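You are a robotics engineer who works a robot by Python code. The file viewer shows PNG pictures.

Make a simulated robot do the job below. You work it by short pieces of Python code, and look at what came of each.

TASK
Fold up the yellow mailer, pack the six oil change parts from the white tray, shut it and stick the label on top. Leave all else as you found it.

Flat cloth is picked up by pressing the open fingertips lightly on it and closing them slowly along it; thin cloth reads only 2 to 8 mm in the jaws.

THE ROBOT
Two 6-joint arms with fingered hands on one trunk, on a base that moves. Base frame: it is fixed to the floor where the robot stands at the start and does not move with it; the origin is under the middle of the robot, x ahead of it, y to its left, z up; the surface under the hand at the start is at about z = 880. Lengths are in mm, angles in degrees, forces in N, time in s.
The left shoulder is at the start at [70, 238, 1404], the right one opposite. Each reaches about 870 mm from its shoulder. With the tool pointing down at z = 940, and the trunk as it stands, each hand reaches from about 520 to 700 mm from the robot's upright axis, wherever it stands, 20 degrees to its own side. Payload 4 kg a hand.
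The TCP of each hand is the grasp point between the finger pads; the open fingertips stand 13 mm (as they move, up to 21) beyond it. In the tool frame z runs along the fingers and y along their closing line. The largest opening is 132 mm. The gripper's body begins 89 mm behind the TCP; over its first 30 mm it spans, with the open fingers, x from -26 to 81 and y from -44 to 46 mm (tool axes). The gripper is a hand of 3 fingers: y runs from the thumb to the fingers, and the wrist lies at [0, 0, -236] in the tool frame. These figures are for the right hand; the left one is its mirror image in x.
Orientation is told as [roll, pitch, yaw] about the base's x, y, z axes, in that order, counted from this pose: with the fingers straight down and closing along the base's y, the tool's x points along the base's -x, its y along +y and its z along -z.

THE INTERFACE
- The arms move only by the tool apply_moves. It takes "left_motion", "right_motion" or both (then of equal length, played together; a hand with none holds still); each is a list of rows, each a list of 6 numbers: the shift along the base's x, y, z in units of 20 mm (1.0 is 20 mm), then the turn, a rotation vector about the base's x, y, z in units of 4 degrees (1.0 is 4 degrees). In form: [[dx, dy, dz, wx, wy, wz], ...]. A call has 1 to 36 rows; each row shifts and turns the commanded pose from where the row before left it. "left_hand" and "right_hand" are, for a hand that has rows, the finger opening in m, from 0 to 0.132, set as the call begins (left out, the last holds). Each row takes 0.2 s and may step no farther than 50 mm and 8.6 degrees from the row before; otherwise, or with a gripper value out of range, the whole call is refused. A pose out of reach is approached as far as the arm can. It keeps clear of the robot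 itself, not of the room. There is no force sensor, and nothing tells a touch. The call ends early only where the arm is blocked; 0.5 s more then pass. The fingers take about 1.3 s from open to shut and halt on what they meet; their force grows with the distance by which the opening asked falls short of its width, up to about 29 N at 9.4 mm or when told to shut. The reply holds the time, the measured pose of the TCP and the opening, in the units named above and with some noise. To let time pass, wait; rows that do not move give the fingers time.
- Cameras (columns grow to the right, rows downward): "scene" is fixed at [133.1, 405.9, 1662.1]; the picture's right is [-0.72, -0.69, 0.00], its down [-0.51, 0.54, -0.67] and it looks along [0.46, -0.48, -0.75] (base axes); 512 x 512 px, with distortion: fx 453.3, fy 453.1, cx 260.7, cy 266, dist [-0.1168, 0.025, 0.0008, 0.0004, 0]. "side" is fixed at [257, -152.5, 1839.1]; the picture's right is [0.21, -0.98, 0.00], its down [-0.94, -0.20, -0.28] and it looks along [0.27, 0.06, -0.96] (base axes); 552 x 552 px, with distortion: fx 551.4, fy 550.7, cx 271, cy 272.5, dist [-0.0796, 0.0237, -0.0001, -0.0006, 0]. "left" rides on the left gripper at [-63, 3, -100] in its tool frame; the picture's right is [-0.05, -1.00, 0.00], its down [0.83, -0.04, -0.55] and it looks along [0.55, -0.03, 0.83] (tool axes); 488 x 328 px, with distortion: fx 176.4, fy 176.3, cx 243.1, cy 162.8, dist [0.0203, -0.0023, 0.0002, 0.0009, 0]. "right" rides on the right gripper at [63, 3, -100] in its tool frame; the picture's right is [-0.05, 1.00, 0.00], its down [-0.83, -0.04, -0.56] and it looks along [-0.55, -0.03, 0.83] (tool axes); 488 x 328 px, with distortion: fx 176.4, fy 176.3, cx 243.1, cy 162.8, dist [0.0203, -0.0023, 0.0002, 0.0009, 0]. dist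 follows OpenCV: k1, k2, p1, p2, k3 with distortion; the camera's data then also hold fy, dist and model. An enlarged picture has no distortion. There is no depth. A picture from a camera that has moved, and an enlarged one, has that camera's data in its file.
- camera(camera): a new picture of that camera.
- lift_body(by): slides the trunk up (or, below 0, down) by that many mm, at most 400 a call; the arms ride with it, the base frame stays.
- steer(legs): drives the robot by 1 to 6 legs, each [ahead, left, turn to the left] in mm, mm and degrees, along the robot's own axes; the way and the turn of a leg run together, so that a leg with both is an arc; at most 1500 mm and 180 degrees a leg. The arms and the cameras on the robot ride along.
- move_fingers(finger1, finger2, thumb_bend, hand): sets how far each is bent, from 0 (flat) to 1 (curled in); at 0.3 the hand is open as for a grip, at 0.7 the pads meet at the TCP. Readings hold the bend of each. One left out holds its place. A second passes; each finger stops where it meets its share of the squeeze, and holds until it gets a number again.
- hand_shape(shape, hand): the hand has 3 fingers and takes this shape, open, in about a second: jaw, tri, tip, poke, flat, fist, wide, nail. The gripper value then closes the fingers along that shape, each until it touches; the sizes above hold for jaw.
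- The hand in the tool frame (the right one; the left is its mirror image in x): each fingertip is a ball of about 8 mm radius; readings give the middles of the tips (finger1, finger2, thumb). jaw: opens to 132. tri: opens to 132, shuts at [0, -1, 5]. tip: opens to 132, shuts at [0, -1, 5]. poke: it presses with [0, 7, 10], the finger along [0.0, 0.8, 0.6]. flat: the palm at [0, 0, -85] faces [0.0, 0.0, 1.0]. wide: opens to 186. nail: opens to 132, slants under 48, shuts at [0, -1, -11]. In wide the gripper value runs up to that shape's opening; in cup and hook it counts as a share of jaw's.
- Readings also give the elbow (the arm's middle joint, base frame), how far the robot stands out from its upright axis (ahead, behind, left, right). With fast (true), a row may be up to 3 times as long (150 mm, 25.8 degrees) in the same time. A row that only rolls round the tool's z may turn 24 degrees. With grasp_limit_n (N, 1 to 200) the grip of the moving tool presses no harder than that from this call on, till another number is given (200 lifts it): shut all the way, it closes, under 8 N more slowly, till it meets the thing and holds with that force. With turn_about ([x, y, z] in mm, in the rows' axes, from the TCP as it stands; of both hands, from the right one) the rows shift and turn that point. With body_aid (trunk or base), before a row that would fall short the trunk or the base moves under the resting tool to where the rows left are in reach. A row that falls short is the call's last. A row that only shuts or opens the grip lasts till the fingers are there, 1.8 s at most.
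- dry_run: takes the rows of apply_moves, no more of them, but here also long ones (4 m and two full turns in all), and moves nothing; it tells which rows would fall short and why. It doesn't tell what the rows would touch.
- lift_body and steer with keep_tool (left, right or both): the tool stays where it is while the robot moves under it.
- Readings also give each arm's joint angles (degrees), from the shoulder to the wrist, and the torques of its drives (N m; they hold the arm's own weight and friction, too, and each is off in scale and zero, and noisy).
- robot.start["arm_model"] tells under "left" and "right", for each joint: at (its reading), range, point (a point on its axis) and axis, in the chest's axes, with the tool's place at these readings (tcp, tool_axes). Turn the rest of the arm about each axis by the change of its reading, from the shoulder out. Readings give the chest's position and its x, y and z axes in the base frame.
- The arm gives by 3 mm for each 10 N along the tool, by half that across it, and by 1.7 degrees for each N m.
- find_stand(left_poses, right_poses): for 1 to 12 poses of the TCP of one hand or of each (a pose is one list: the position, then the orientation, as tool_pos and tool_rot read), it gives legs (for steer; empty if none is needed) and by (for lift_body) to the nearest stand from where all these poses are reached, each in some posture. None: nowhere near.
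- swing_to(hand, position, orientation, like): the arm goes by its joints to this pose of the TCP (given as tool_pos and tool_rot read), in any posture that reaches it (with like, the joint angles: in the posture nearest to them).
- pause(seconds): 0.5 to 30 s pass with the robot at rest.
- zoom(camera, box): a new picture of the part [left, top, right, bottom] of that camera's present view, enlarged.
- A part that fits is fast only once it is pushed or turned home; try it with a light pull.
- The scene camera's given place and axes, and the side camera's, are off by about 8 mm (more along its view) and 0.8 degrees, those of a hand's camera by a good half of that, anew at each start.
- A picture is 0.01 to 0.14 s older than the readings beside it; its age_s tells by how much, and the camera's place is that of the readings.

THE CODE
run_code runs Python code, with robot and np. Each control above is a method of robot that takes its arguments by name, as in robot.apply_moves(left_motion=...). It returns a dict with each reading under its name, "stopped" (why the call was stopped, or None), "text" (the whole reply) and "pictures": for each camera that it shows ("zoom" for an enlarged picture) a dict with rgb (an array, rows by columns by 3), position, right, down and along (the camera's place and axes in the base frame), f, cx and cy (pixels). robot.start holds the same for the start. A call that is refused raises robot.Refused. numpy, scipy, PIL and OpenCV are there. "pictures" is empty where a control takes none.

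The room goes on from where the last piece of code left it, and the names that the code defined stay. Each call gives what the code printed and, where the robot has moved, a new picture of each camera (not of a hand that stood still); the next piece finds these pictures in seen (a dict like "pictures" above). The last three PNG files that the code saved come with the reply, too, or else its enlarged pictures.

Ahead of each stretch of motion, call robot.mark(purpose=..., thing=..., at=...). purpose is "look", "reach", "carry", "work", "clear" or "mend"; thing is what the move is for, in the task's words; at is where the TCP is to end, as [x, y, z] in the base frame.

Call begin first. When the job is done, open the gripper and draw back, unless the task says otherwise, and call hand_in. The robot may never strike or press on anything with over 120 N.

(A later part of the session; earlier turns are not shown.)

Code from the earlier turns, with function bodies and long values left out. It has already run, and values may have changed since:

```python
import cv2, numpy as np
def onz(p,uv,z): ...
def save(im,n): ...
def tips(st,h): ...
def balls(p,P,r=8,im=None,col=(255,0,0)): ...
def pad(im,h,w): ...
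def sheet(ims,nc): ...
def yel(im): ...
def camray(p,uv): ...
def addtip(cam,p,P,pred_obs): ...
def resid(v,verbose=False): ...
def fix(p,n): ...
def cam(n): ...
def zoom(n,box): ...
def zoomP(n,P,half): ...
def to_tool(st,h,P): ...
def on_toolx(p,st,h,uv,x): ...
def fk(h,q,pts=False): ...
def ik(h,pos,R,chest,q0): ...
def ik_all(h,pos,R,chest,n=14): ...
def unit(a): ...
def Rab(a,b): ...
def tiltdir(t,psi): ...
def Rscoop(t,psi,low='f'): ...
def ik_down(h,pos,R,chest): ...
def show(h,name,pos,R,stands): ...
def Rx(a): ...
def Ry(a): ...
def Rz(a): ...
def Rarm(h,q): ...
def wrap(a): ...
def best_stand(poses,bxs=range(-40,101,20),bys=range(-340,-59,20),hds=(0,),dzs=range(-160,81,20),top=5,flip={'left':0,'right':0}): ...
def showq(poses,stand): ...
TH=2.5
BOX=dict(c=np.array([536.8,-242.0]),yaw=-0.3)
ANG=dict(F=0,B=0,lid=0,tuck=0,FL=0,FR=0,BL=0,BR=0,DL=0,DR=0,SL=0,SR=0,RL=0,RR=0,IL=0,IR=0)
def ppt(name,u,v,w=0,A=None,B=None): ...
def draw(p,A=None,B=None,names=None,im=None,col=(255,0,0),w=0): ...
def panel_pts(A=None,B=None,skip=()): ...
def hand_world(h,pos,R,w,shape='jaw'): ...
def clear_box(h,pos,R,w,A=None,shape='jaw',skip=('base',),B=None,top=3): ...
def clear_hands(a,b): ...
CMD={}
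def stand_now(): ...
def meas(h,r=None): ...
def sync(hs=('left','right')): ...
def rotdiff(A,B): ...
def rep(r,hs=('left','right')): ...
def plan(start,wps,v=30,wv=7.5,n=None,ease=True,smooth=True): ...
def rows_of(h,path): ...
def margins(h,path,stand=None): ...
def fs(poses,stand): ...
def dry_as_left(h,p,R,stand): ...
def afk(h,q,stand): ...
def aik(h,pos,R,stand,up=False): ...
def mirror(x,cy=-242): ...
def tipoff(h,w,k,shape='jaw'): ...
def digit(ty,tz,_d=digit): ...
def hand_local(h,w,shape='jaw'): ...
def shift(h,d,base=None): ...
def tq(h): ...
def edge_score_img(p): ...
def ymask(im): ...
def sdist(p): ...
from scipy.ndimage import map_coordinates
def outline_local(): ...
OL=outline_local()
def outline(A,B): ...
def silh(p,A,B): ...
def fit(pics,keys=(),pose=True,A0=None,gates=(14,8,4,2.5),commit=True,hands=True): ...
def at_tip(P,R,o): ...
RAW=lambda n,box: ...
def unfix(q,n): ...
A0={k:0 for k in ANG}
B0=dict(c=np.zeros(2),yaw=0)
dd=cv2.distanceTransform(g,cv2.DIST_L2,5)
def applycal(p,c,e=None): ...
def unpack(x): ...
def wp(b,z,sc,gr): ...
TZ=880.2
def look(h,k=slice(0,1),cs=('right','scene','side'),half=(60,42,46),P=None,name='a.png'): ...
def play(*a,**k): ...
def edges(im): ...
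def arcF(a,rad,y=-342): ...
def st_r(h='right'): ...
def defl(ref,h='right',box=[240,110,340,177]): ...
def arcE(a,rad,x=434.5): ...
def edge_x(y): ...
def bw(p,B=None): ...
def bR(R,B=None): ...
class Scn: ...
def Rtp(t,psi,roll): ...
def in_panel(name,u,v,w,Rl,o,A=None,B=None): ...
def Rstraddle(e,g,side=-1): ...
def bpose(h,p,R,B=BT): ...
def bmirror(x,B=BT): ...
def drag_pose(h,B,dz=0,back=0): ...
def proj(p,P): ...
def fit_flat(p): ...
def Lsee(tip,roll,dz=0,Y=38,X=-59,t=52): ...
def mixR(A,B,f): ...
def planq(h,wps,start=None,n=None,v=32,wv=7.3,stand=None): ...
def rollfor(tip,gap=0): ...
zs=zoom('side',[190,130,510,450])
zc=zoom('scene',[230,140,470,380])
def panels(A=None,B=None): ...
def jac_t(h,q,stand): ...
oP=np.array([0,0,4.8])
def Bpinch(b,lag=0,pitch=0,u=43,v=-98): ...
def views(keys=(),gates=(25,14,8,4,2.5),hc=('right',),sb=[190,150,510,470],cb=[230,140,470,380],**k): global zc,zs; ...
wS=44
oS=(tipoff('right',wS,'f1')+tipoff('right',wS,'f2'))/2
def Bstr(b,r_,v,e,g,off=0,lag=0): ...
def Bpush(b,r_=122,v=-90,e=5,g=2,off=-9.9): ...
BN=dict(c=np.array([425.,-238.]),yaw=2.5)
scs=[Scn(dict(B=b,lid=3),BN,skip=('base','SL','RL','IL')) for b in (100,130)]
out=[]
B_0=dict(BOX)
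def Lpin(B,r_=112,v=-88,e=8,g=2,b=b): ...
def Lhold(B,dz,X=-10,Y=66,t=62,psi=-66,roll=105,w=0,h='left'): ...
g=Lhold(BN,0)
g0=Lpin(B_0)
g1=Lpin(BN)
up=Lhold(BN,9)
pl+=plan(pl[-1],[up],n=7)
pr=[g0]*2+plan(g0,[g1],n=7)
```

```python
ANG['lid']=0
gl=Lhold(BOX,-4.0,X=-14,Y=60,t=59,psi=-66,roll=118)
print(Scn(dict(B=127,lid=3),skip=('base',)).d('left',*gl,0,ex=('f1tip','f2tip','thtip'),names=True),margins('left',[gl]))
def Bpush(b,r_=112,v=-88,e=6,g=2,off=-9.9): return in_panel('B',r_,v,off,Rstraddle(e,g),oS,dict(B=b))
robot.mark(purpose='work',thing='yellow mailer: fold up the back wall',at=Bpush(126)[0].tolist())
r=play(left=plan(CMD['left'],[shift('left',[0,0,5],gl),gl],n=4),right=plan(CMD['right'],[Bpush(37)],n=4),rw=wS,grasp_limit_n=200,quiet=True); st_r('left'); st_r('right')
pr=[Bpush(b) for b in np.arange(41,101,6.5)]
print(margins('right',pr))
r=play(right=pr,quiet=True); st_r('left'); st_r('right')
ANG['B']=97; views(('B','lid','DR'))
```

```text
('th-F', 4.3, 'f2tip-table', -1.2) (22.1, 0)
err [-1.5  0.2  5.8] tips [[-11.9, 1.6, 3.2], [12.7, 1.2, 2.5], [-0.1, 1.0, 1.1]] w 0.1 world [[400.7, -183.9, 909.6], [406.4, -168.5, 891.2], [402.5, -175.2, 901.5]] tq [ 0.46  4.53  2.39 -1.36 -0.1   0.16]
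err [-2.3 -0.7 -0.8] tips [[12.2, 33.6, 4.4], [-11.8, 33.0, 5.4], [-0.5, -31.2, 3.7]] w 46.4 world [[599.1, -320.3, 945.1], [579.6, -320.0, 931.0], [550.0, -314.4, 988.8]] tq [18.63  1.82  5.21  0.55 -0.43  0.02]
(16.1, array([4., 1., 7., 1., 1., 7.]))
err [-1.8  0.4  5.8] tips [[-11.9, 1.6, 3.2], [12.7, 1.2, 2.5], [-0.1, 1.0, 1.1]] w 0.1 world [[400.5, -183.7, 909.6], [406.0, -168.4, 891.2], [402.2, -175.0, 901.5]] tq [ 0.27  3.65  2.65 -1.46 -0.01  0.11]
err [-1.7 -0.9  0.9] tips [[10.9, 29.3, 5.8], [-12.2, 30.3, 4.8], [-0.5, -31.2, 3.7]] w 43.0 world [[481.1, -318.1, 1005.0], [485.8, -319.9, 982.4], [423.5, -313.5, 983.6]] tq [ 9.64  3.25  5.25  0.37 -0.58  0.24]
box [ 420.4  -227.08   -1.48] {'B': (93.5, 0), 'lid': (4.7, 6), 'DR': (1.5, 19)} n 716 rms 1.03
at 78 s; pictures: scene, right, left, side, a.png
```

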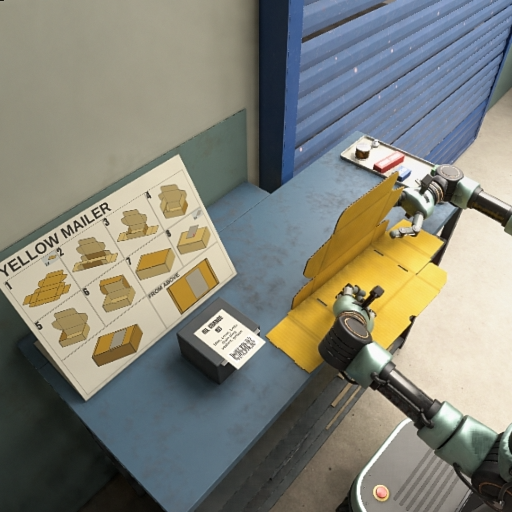

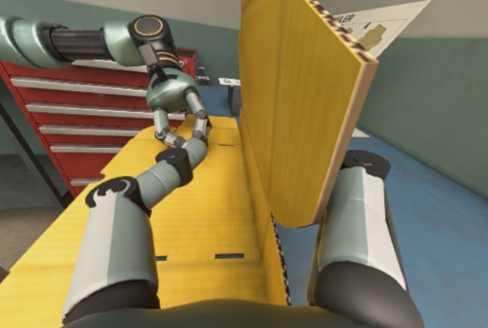

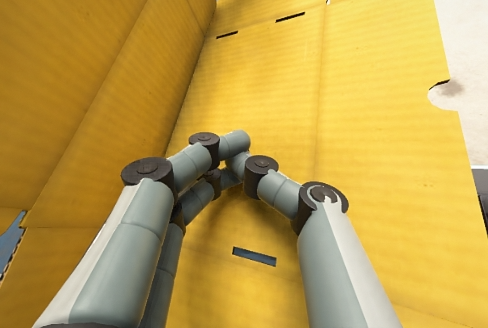

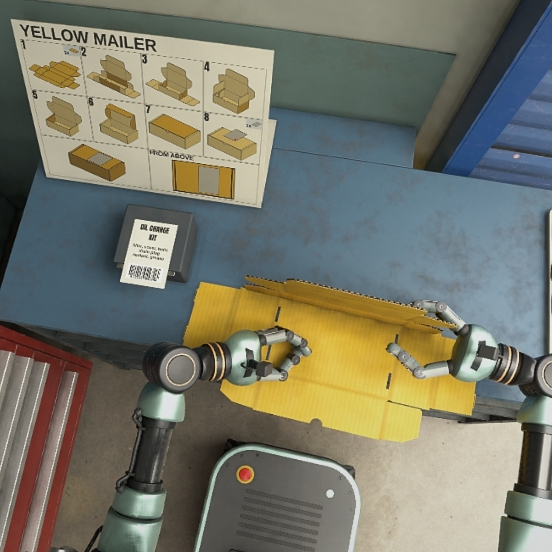

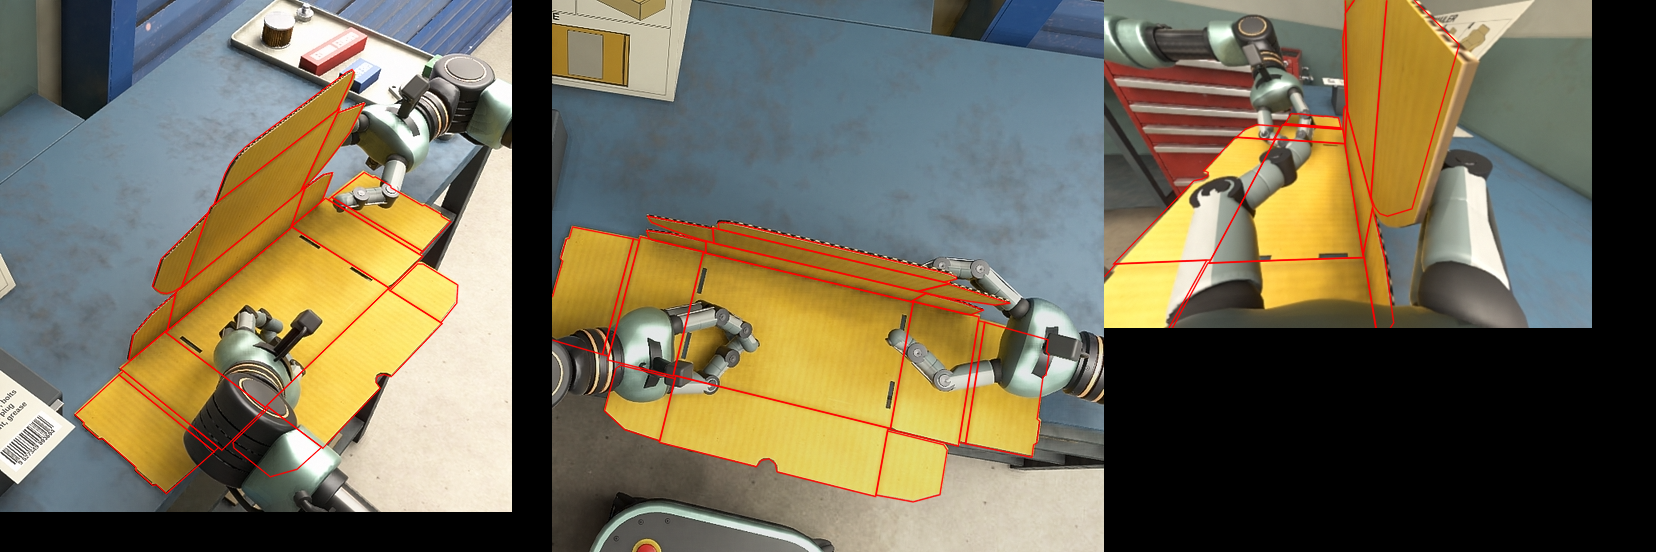

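```python
ANG['DR']=0
pr=[Bpush(b,r_=108) for b in (103,108,113,118,123,127,128)]
r=play(right=pr,quiet=True); st_r('left'); st_r('right')
ANG['B']=124; views(('B','lid','DL','pitch'))
```

```text
err [-1.7  0.4  5.8] tips [[-11.9, 1.6, 3.2], [12.7, 1.2, 2.5], [-0.1, 1.0, 1.1]] w 0.1 world [[400.6, -183.7, 909.6], [406.1, -168.4, 891.2], [402.3, -175.0, 901.5]] tq [ 0.23  3.45  1.96 -1.16 -0.16  0.11]
err [-1.4  0.4  0.8] tips [[12.6, 29.0, 4.5], [-12.2, 30.3, 4.8], [-0.5, -31.2, 3.7]] w 43.1 world [[415.4, -314.4, 982.5], [431.8, -315.4, 963.9], [376.8, -308.3, 934.9]] tq [ 7.09  4.21  5.12  0.2  -0.48  0.27]
box [ 420.78 -226.5    -1.36] {'B': (282.2, 59), 'lid': (12.2, 0), 'DL': (2.9, 20), 'pitch': (2.5, 0)} n 615 rms 0.86
at 86 s; pictures: scene, right, side, a.png
```

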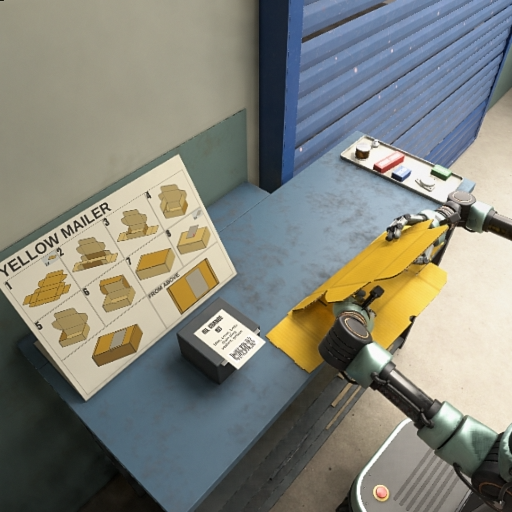

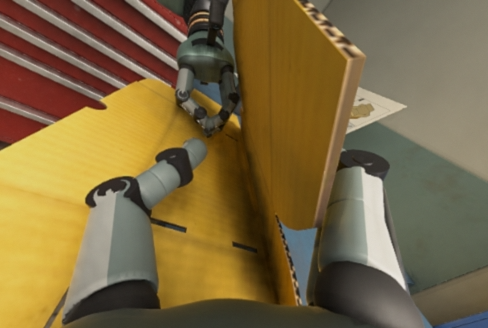

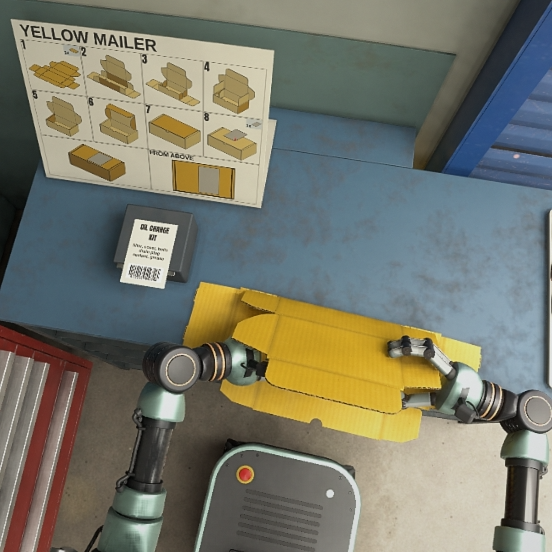

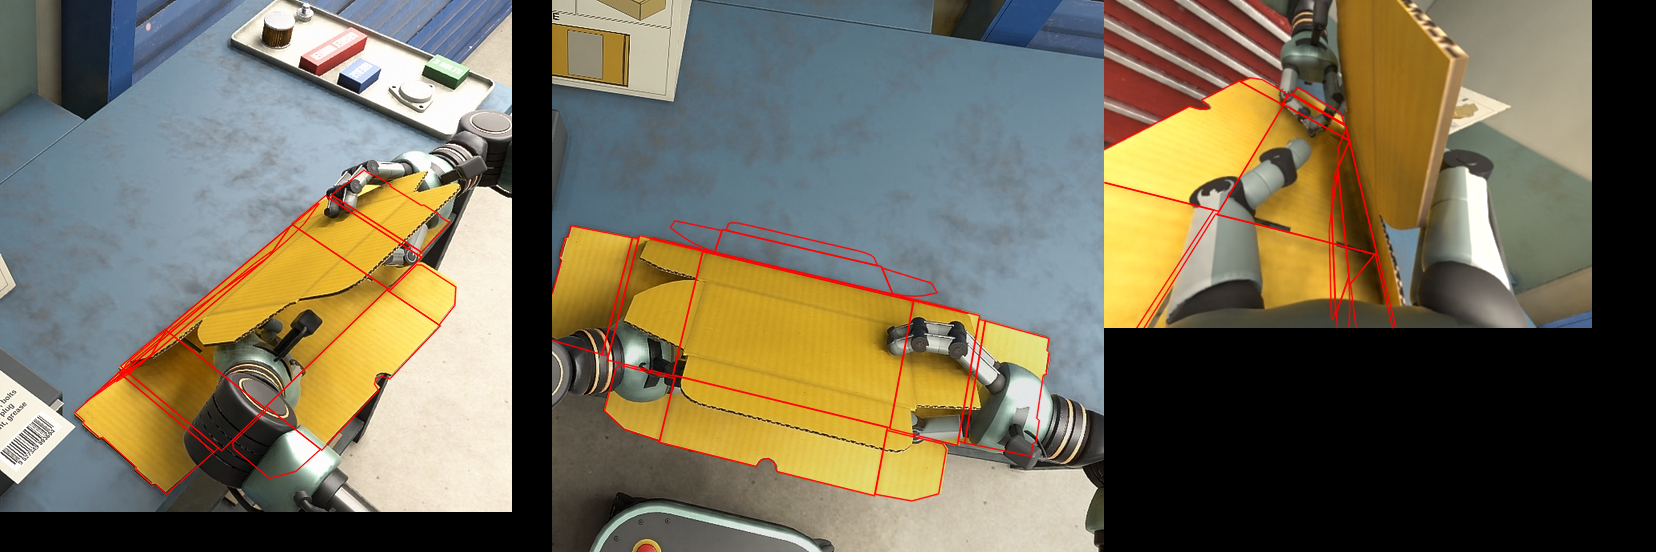

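```python
def edgemap(p):
    if '_em' not in p:
        f=cv2.GaussianBlur(p['rgb'].astype(np.float32),(0,0),0.9); g=np.log(f+25)
        gx=cv2.Sobel(g,cv2.CV_32F,1,0,ksize=3); gy=cv2.Sobel(g,cv2.CV_32F,0,1,ksize=3)
        m=np.sqrt((gx**2+gy**2).sum(2)); near=cv2.dilate(ymask(p['rgb']).astype(np.uint8),np.ones((5,5),np.uint8))
        m=np.minimum(m,0.9)*near; p['_em']=(cv2.GaussianBlur(m,(0,0),1.0),cv2.GaussianBlur(m,(0,0),3))
    return p['_em']
FE={}
for n,(R,t,poly) in panels(A0,B0).items():
    P=t+OL[n]@R.T; k=dd[np.round(P[:,1]*3+1200).astype(int),np.round(P[:,0]*3+1200).astype(int)]<2.5
    if n[0] in 'FB' and len(n)==2 or n[0]=='S': k|=(OL[n][:,0]>3)&((OL[n][:,0]<68)|(n[0]!='S'))
    FE[n]=OL[n][k]*[1,1,0]
def escore(pics,names,A,B=None,lvl=0):
    pn=panels(A,B); P=np.vstack([pn[n][1]+FE[n]@pn[n][0].T for n in names]); s=0
    for p in pics: s+=map_coordinates(edgemap(p)[lvl],proj(p,P)[:,::-1].T,order=1,cval=0).mean()
    return s/len(pics)
def escan(pics,key,names,lo,hi,commit=True):
    xs=np.arange(lo,hi+.1,0.5); s=np.array([escore(pics,names,{key:x}) for x in xs]); i=s.argmax()
    pk=[j for j in range(1,len(xs)-1) if s[j]>=s[j-1] and s[j]>=s[j+1]]; pk.sort(key=lambda j:-s[j])
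    print(key,[(float(xs[j]),round(float(s[j]),2)) for j in pk[:3]])
    if commit: ANG[key]=float(xs[i])
    return xs[i]
ANG.update(B=124,lid=4,DL=0,pitch=0); BOX.update(c=np.array([420.4,-227.]),yaw=-1.45)
escan([zs,zc],'B',['BL','BR'],105,135); escan([zs,zc],'lid',['tuck','DL','DR'],-10,25)
save(sheet([draw(zc),draw(zs)],2),'a.png')
```

```text
B [(113.0, 0.58), (125.0, 0.56)]
lid [(24.5, 0.53), (1.5, 0.35), (17.0, 0.24)]
at 86 s; pictures: a.png
```

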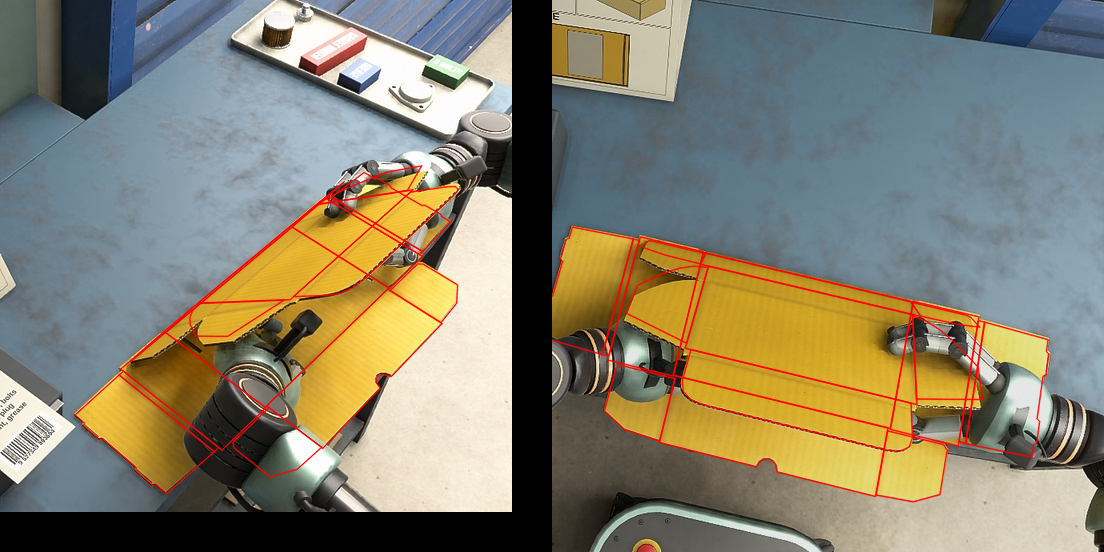

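```python
ANG['B']=125; escan([zs,zc],'lid',['tuck','DL','DR'],-10,25)
pr=[Bpush(b,r_=112) for b in (124,117,110,103,96,90,85,83)]
r=play(right=pr,quiet=True); st_r('right')
ANG.update(B=88,lid=0); views(('B','lid'))
```

```text
lid [(7.5, 0.8), (12.5, 0.4), (24.5, 0.34)]
err [-1.1 -0.6 -2.2] tips [[12.4, 30.2, 4.6], [-11.6, 29.3, 5.9], [-0.5, -31.2, 3.7]] w 42.4 world [[508.2, -317.8, 1001.7], [504.6, -317.0, 977.9], [446.1, -310.9, 995.9]] tq [11.06  3.61  6.38  0.55  0.07  0.09]
box [ 420.35 -226.97   -1.48] {'B': (82.4, 1), 'lid': (2.6, 9)} n 797 rms 1.04
at 93 s; pictures: scene, right, side, a.png
```

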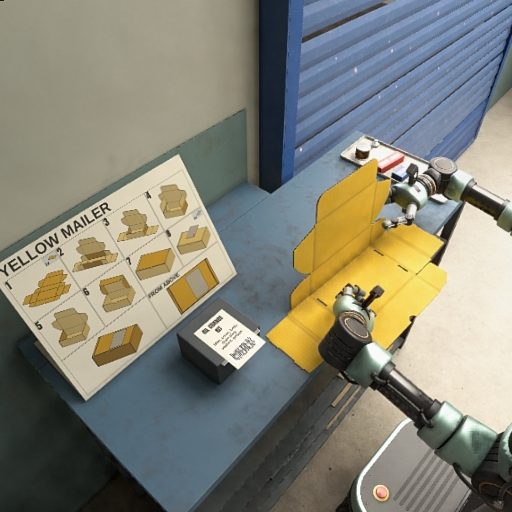

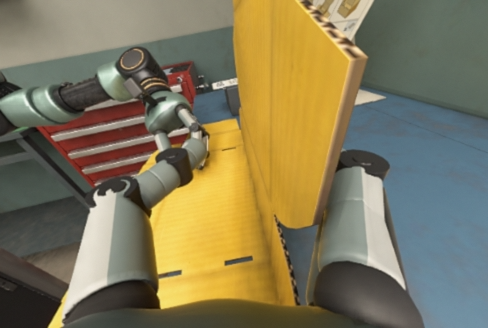

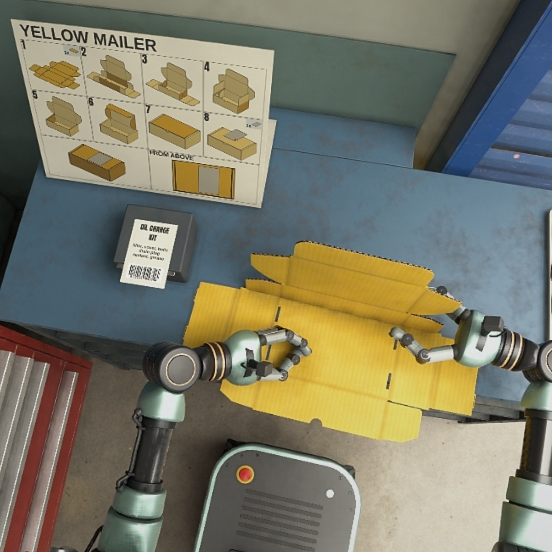

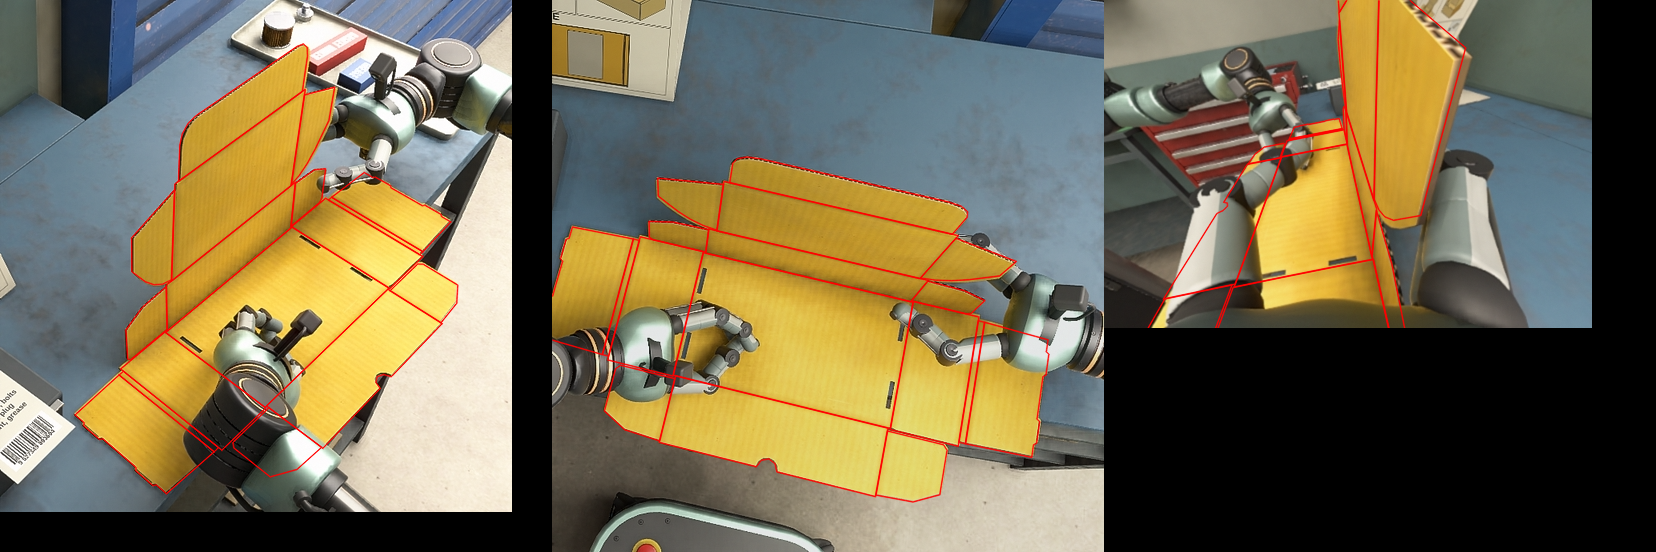

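```python
pr=[Bpush(b,r_=112) for b in (79,73,67,62,60)]
r=play(right=pr,quiet=True); st_r('right')
ANG.update(B=68,lid=0); views(('B','lid'))
```

```text
err [-3.2 -0.7  1.1] tips [[12.4, 30.2, 4.6], [-11.6, 29.3, 4.8], [-0.5, -31.2, 3.7]] w 43.9 world [[551.9, -318.8, 985.7], [539.2, -319.0, 965.3], [492.4, -312.4, 1004.7]] tq [14.18  2.77  5.38  0.43  0.11  0.16]
box [ 420.5  -227.19   -1.43] {'B': (66.0, 3), 'lid': (2.1, 10)} n 839 rms 1.16
at 100 s; pictures: scene, right, side, a.png
```

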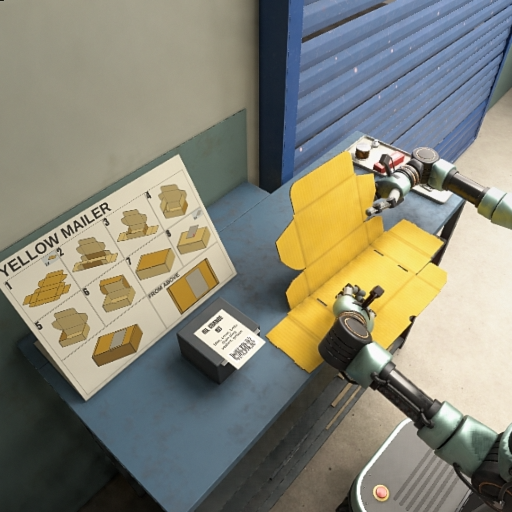

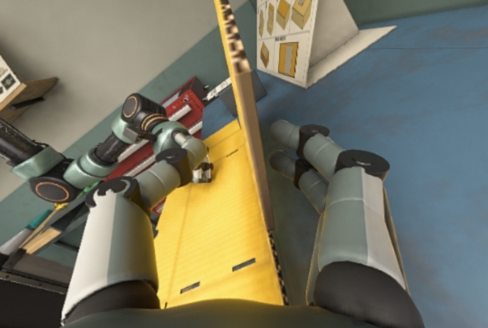

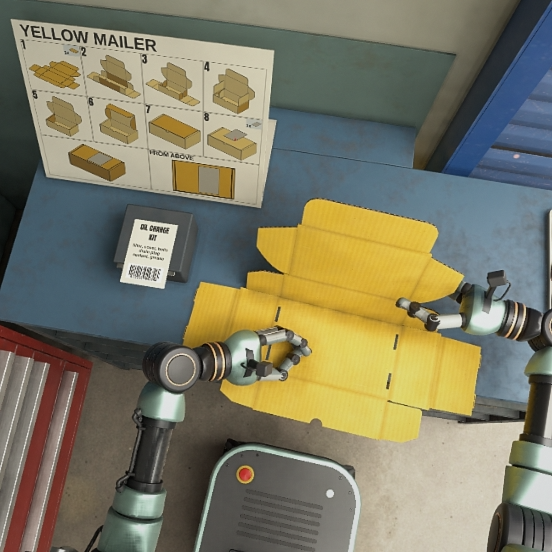

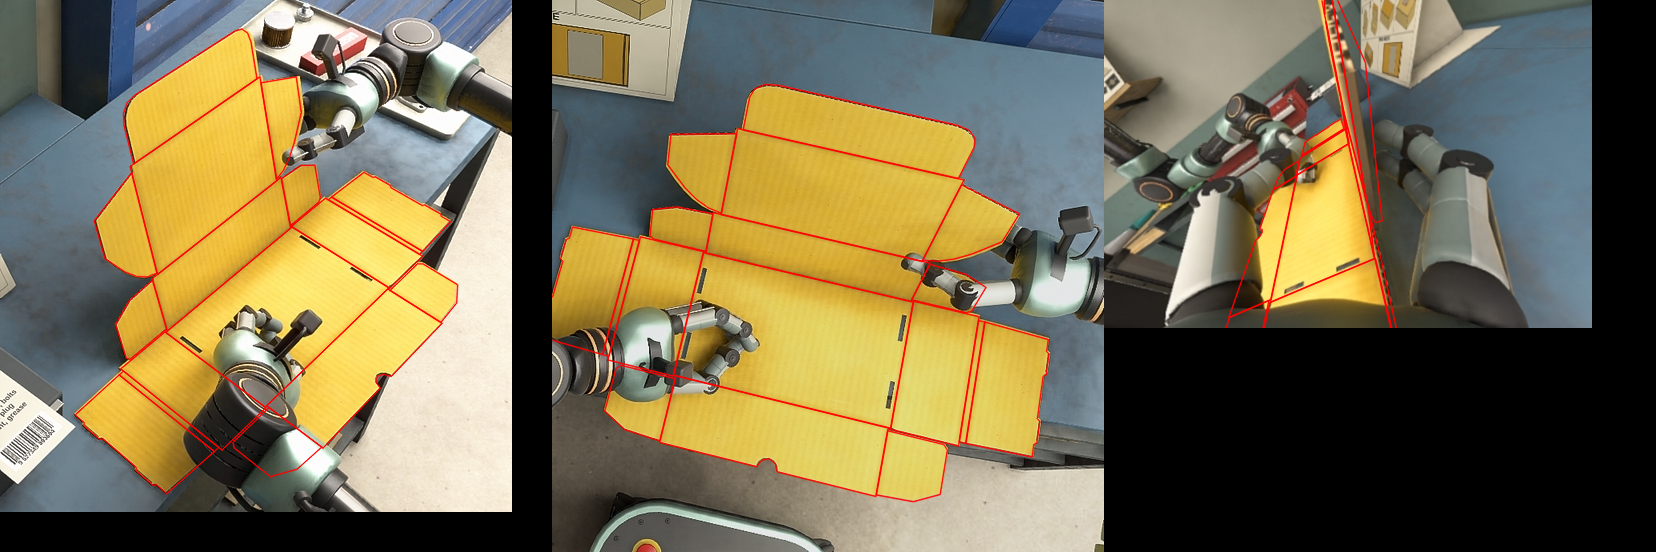

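```python
wP=20; oF2=tipoff('right',wP,'f2')
def Rbehind(e,g):
    e,g=np.radians([e,g]); z=-np.array([np.cos(e)*np.sin(g),-np.cos(e)*np.cos(g),np.sin(e)]); x=np.array([0,0,-1.]); x=unit(x-z*(x@z)); return np.c_[x,np.cross(z,x),z]
def Bback(b,v=-86,off=-9.8,lid=None):
    e=np.interp(b,[66,90,120,163],[-3,-8,-20,-38]); g=np.interp(b,[66,90,120,163],[12,15,12,5]); r_=np.interp(b,[66,110,130,163],[105,100,90,82])
    return in_panel('B',r_,v,off,Rbehind(e,g),oF2,dict(B=b))
ANG['lid']=2
for b in (66,80,100,120,140,163):
    x=Bback(b); print(b,x[0],Scn(dict(B=b,lid=0)).d('right',*x,wP,ex=('f2tip',),names=True),aik('right',*x,stand_now())[0])
sc=Scn(); a0=Bpush(62,v=-176,off=-16); a1=Bback(66,v=-180,off=-22); a2=Bback(66,off=-15)
pr=plan(CMD['right'],[a0,(a1[0]*0.5+a0[0]*0.5+[0,-6,0],mixR(a0[1],a1[1],0.5)),a1,a2],v=28,wv=8)
print(len(pr),margins('right',pr),[round(float(sc.d('right',p,R,wS if i<6 else 30))) for i,(p,R) in enumerate(pr)])
```

```text
66 [ 555.35 -316.81  985.73] ('f2-DR', -0.9, 'f1-table', 58.6) (array([  37.83,    8.82,    0.  ,   43.94,   85.5 , -100.94,  104.96]), 13.324677758649557)
80 [ 527.96 -314.94  997.95] ('f2-DR', 0.0, 'f1-table', 72.9) (array([  30.12,    9.52,    0.  ,   60.82,   85.82, -101.49,  100.39]), 13.506262705589322)
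100 [ 486.31 -312.52 1003.17] ('f2-DR', 2.0, 'f2-table', 80.7) (array([  22.19,   10.35,    0.  ,   76.13,   85.48, -102.56,   88.3 ]), 12.435291308333731)
120 [ 448.01 -310.45  990.83] ('f2-DR', 4.2, 'f2-table', 69.6) (array([  16.45,   10.31,    0.  ,   85.22,   82.36, -104.67,   71.68]), 10.330737946982836)
140 [ 418.59 -308.89  966.69] ('f2-lid', 6.5, 'f2-table', 51.8) (array([  11.31,    9.29,    0.  ,   92.69,   75.12, -106.04,   53.19]), 8.958216152782057)
163 [ 395.74 -307.39  931.96] ('f2-B', 9.1, 'f2tip-table', 25.9) (array([   3.75,    6.6 ,    0.  ,  102.96,   61.41, -104.07,   31.87]), 10.9266304578762)
21 (-1.3, array([ 8.,  4., 15.,  5.,  2.,  7.])) [12, 13, 16, 20, 23, 22, 13, 10, 7, 5, 5, 7, 12, 17, 22, 26, 27, 18, 11, 7, 5]
at 100 s; pictures: none, as the robot has not moved
```

```python
a0=Bpush(62,r_=92,v=-168,off=-14,e=8,g=2); a1=in_panel('B',80,-172,-18,Rbehind(4,6),oF2,dict(B=66)); a2=Bback(66,off=-13)
am=(a1[0]*0.5+a0[0]*0.5+[0,-4,0],mixR(a0[1],a1[1],0.5))
pr=plan(CMD['right'],[a0,am,a1,Bback(66,v=-140,off=-17),a2],v=28,wv=8.2)
print(len(pr),margins('right',pr),[round(float(sc.d('right',p,R,wS if i<4 else wP))) for i,(p,R) in enumerate(pr)])
play(right=pr,dry=True)
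```

```text
20 (6.5, array([5., 4., 6., 5., 3., 7.])) [11, 10, 14, 19, 12, 12, 13, 10, 7, 5, 5, 7, 10, 15, 16, 19, 9, 7, 5, 3]
in reach
at 102 s; pictures: scene, side
```

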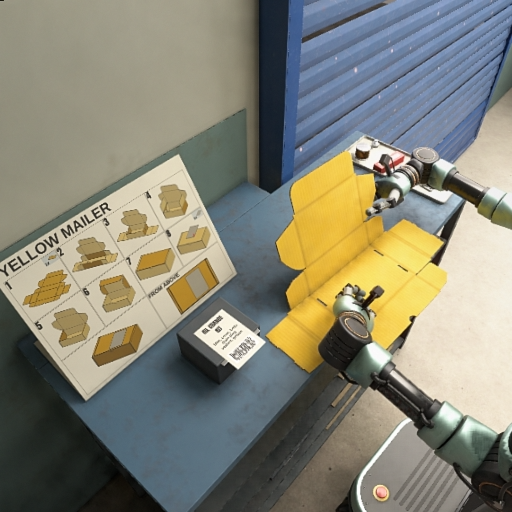

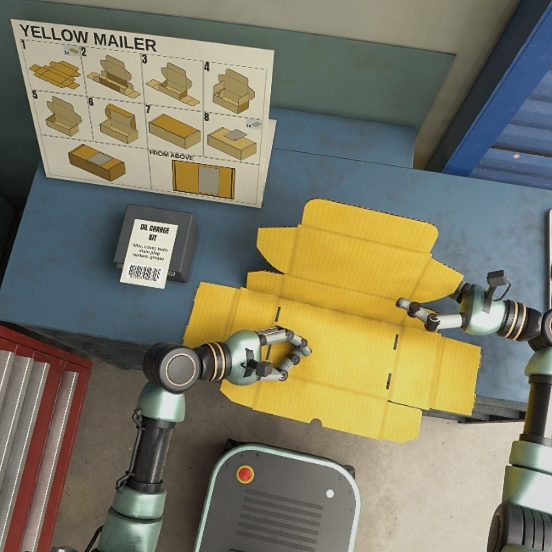

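```python
robot.mark(purpose='reach',thing='yellow mailer, back wall',at=a2[0].tolist())
r=play(right=pr,rw=wP,quiet=True)
robot.mark(purpose='work',thing='yellow mailer: crease the back wall',at=Bback(163)[0].tolist())
r=play(right=[Bback(b) for b in (69,75,82,89,96,103,110,116,120)],quiet=True); st_r('right')
gl=Lhold(BOX,-3.5,X=-5,Y=205,t=52,psi=-72,roll=112)
sc=Scn(dict(B=122,lid=5),skip=('base','SL','RL','IL','F','FL'))
pl=plan(CMD['left'],[shift('left',[-3,10,12]),shift('left',[-8,-20,10],gl),gl],v=28)
print([round(float((sc.T.query(hand_world('left',p,R,0)[0])[0]-hand_world('left',p,R,0)[1]).min())) for p,R in pl],margins('left',pl))
r=play(left=pl,quiet=True); st_r('left')
ANG['B']=117; ANG['lid']=4
views(None); escan([zs,zc],'B',['BL','BR'],108,125); escan([zs,zc],'lid',['tuck','DL','DR'],-5,15); views(None)
```

```text
err [-2.6  0.9  0.4] tips [[12.2, 17.9, 5.3], [-12.4, 17.6, 5.5], [-0.3, -19.4, 3.6]] w 20.6 world [[463.7, -304.9, 979.3], [442.4, -312.1, 969.3], [435.1, -302.1, 1006.3]] tq [13.59  2.58  4.85  0.34 -0.12  0.21]
[12, 10, 8, 10, 21, 33, 36, 38] (24.0, array([1., 6., 3., 4., 0., 2.]))
err [-0.5 -1.   4.4] tips [[-11.9, 1.6, 3.2], [12.7, 1.2, 2.5], [-0.1, 1.0, 1.1]] w 0.1 world [[408.5, -37.8, 909.1], [412.9, -21.3, 891.3], [409.8, -28.6, 901.5]] tq [ 1.61 11.56  1.18 -1.47 -0.14  0.06]
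B [(110.0, 0.22), (123.5, 0.19)]
lid [(14.5, 0.2), (0.0, 0.19), (7.5, 0.18)]
at 118 s; pictures: scene, right, left, side, a.png
```

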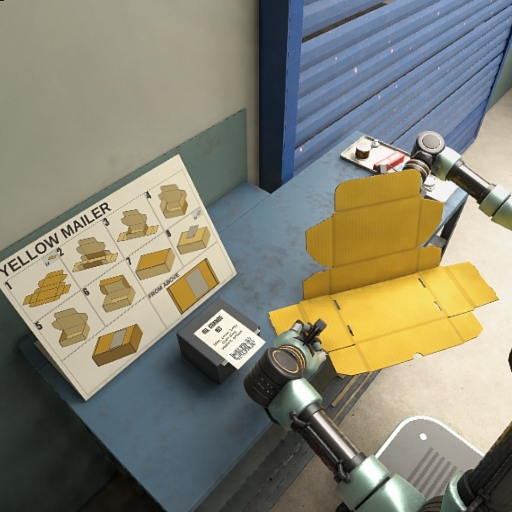

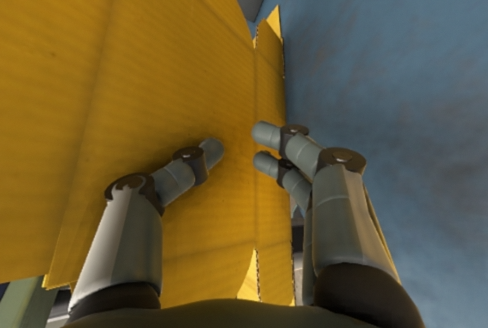

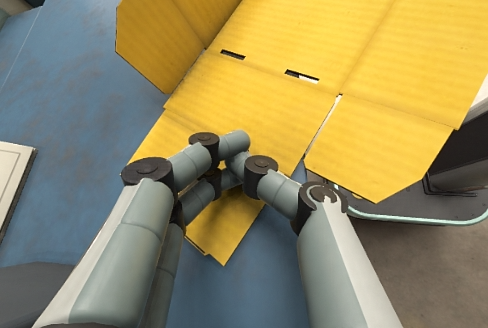

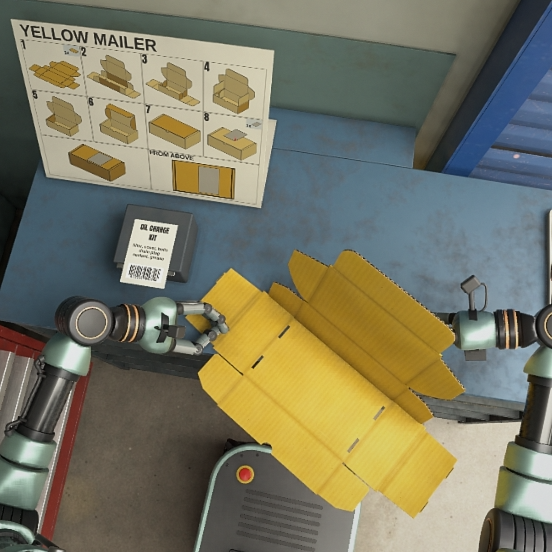

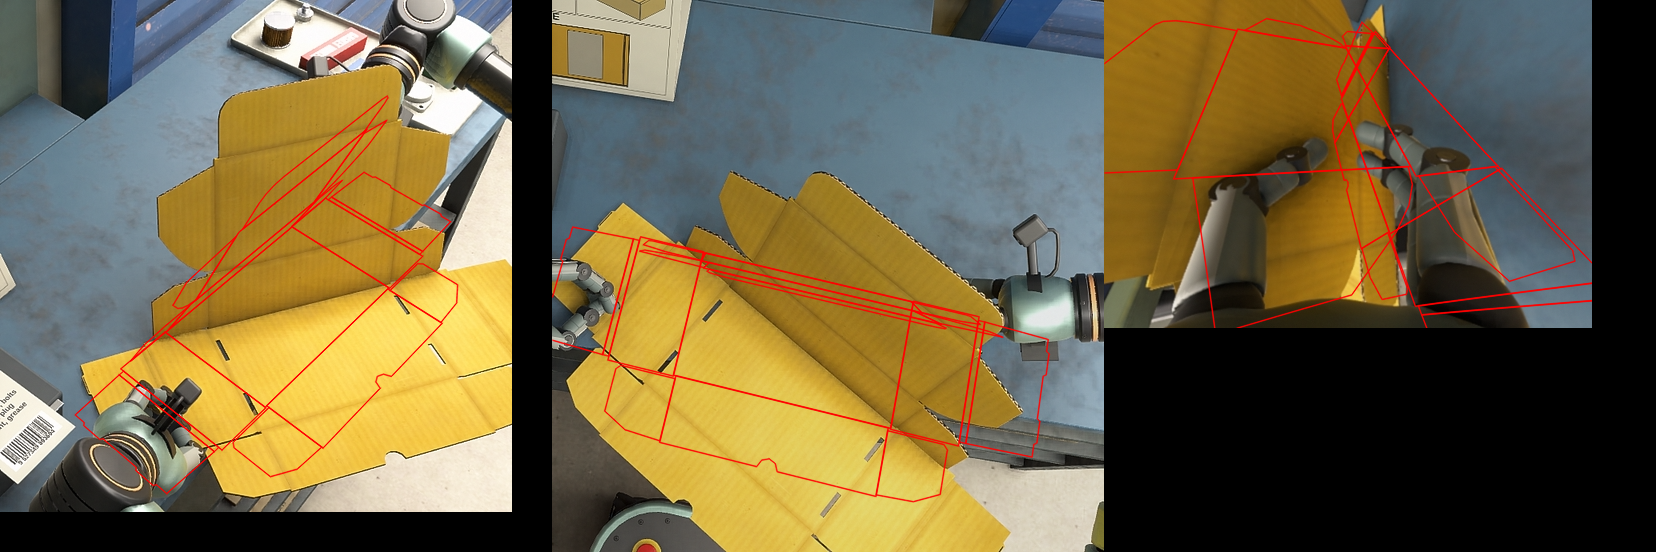

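```python
S4=onz(zs,[(160,310),(116,362),(322,449),(278,504)],TZ+TH); print(S4)
c=S4[:,:2].mean(0); d=(S4[0]+S4[1]-S4[2]-S4[3])[:2]; BOX.update(c=c,yaw=np.degrees(np.arctan2(-d[0],d[1]))); print(BOX)
ANG.update(B=66,lid=2)
SB=[170,200,500,530]; CB=[260,150,510,400]
views(('B','lid'),sb=SB,cb=CB); views(('B','lid','pitch','roll','SL'),gates=(8,4,2.5),sb=SB,cb=CB)
print(to_tool(r,'right',[[0,0,0]])*0, [(Rz(BOX['yaw']).T@(t-np.r_[BOX['c'],TZ])).round(0) for t in np.vstack([tips(r,'right'),tips(r,'left')])])
```

```text
[[ 430.66 -137.85  882.7 ]
 [ 368.24 -104.63  882.7 ]
 [ 327.18 -325.74  882.7 ]
 [ 265.89 -291.54  882.7 ]]
{'c': array([ 347.99, -214.94]), 'yaw': np.float64(-28.77516479021968)}
box [ 347.   -214.56  -29.08] {'B': (70.5, 3), 'lid': (1.2, 9)} n 845 rms 1.14
box [ 346.99 -215.    -29.08] {'B': (70.5, 3), 'lid': (0.7, 8), 'pitch': (0.2, 0), 'roll': (-0.8, 0), 'SL': (2.6, 8)} n 879 rms 1.07
[[-0.  0.  0.]] [array([146., -23.,  98.]), array([132., -39.,  88.]), array([120., -35., 125.]), array([-32., 185.,  29.]), array([-37., 201.,  11.]), array([-36., 193.,  21.])]
at 125 s; pictures: a.png
```

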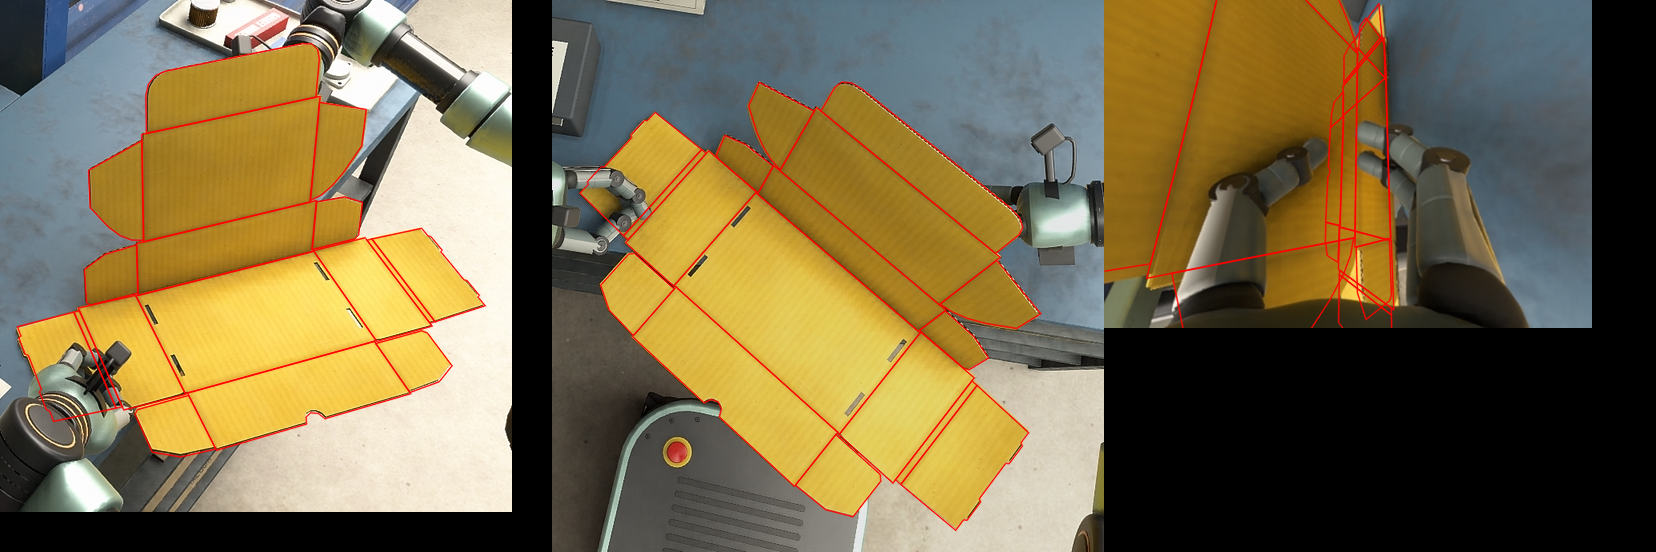

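```python
ANG.update(pitch=0,roll=0,SL=0,lid=1); B_0=dict(BOX)
PIV=tips(r,'left')[1][:2]
def rot_box(B,a): return dict(c=PIV+(Rz(a)[:2,:2]@(B['c']-PIV)),yaw=B['yaw']+a)
oF1=tipoff('right',wP,'f1')
def hook(B,X,Y,z,psi=80,t=58): R=bR(Rscoop(t,psi),B); return (bw([X,Y,z],B)-R@oF1,R)
sc=Scn()
w1=hook(B_0,135,-190,62,100,66); w2=hook(B_0,58,-196,40,86,60); w3=hook(B_0,54,-150,24,82); w4=hook(B_0,58,-98,17,80)
pr=plan(CMD['right'],[w1,w2,w3,w4],v=28)
print(len(pr),margins('right',pr),[round(float(sc.d('right',p,R,wP))) for p,R in pr]); print(sc.d('right',*w4,wP,ex=('f1tip',),names=True))
sw=[hook(rot_box(B_0,a),63.5,-98,17,80-a*0.3) for a in np.r_[0,1.5,np.arange(4,31,2.6),31.5,32]]
print(margins('right',sw),rot_box(B_0,31),Scn(None,rot_box(B_0,32)).d('right',*sw[-1],wP,ex=('f1tip',),names=True))
play(right=pr,dry=True)
```

```text
16 (12.5, array([10., 14.,  6., 20., 13., 16.])) [2, 11, 17, 19, 19, 16, 16, 16, 20, 20, 22, 13, 7, 3, 0, -1]
('f1-SR', -0.9, 'f1tip-table', 29.4)
(16.2, array([4., 2., 4., 2., 2., 2.])) {'c': array([ 456.15, -221.25]), 'yaw': np.float64(1.9188334048880407)} ('f2-SR', -1.0, 'f1-table', 1.5)
in reach
at 127 s; pictures: scene, side
```

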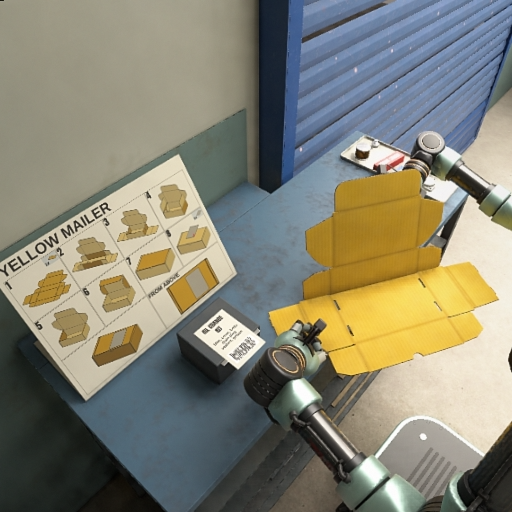

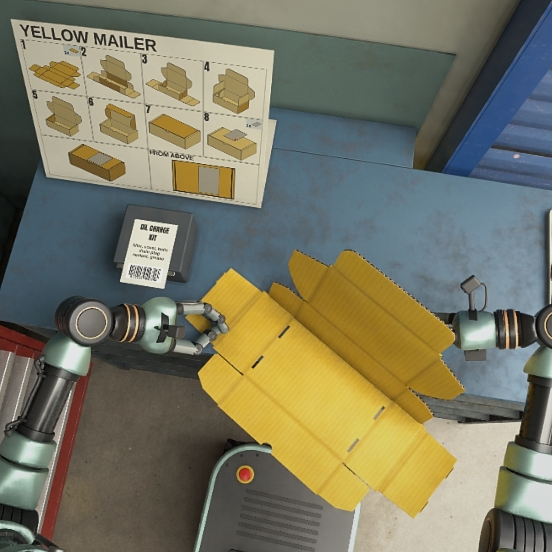

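```python
w2=hook(B_0,56,-196,42,86,56); w3=hook(B_0,52,-150,28,82,51); w4=hook(B_0,58,-98,20,80,50)
pr=plan(CMD['right'],[shift('right',[9,-14,-2]),w1,w2,w3,w4],v=24)
print(len(pr),margins('right',pr),[round(float(sc.d('right',p,R,wP))) for p,R in pr]); print(sc.d('right',*w4,wP,ex=('f1tip',),names=True))
assert min(sc.d('right',p,R,wP) for p,R in pr)>2
robot.mark(purpose='mend',thing='yellow mailer: swing it back onto the bench',at=w4[0].tolist())
r=play(right=pr,quiet=True); st_r('right')
views(('B',),gates=(8,4,2.5),sb=SB,cb=CB)
```

```text
18 (8.9, array([ 9., 15.,  6., 22., 14., 19.])) [6, 16, 21, 23, 23, 20, 15, 16, 16, 20, 21, 24, 20, 14, 13, 9, 6, 4]
('f1-SR', 5.4, 'f1tip-table', 30.9)
err [-1.7  1.4  1.8] tips [[12.2, 17.9, 5.3], [-11.8, 18.3, 5.8], [-0.3, -19.4, 3.6]] w 19.7 world [[349.0, -327.0, 902.2], [330.5, -311.7, 901.5], [353.5, -301.5, 931.9]] tq [-0.32 -0.57  6.38  0.35  0.67  0.16]
box [ 347.3  -213.78  -29.12] {'B': (67.1, 2)} n 849 rms 1.11
at 135 s; pictures: scene, right, side, a.png
```

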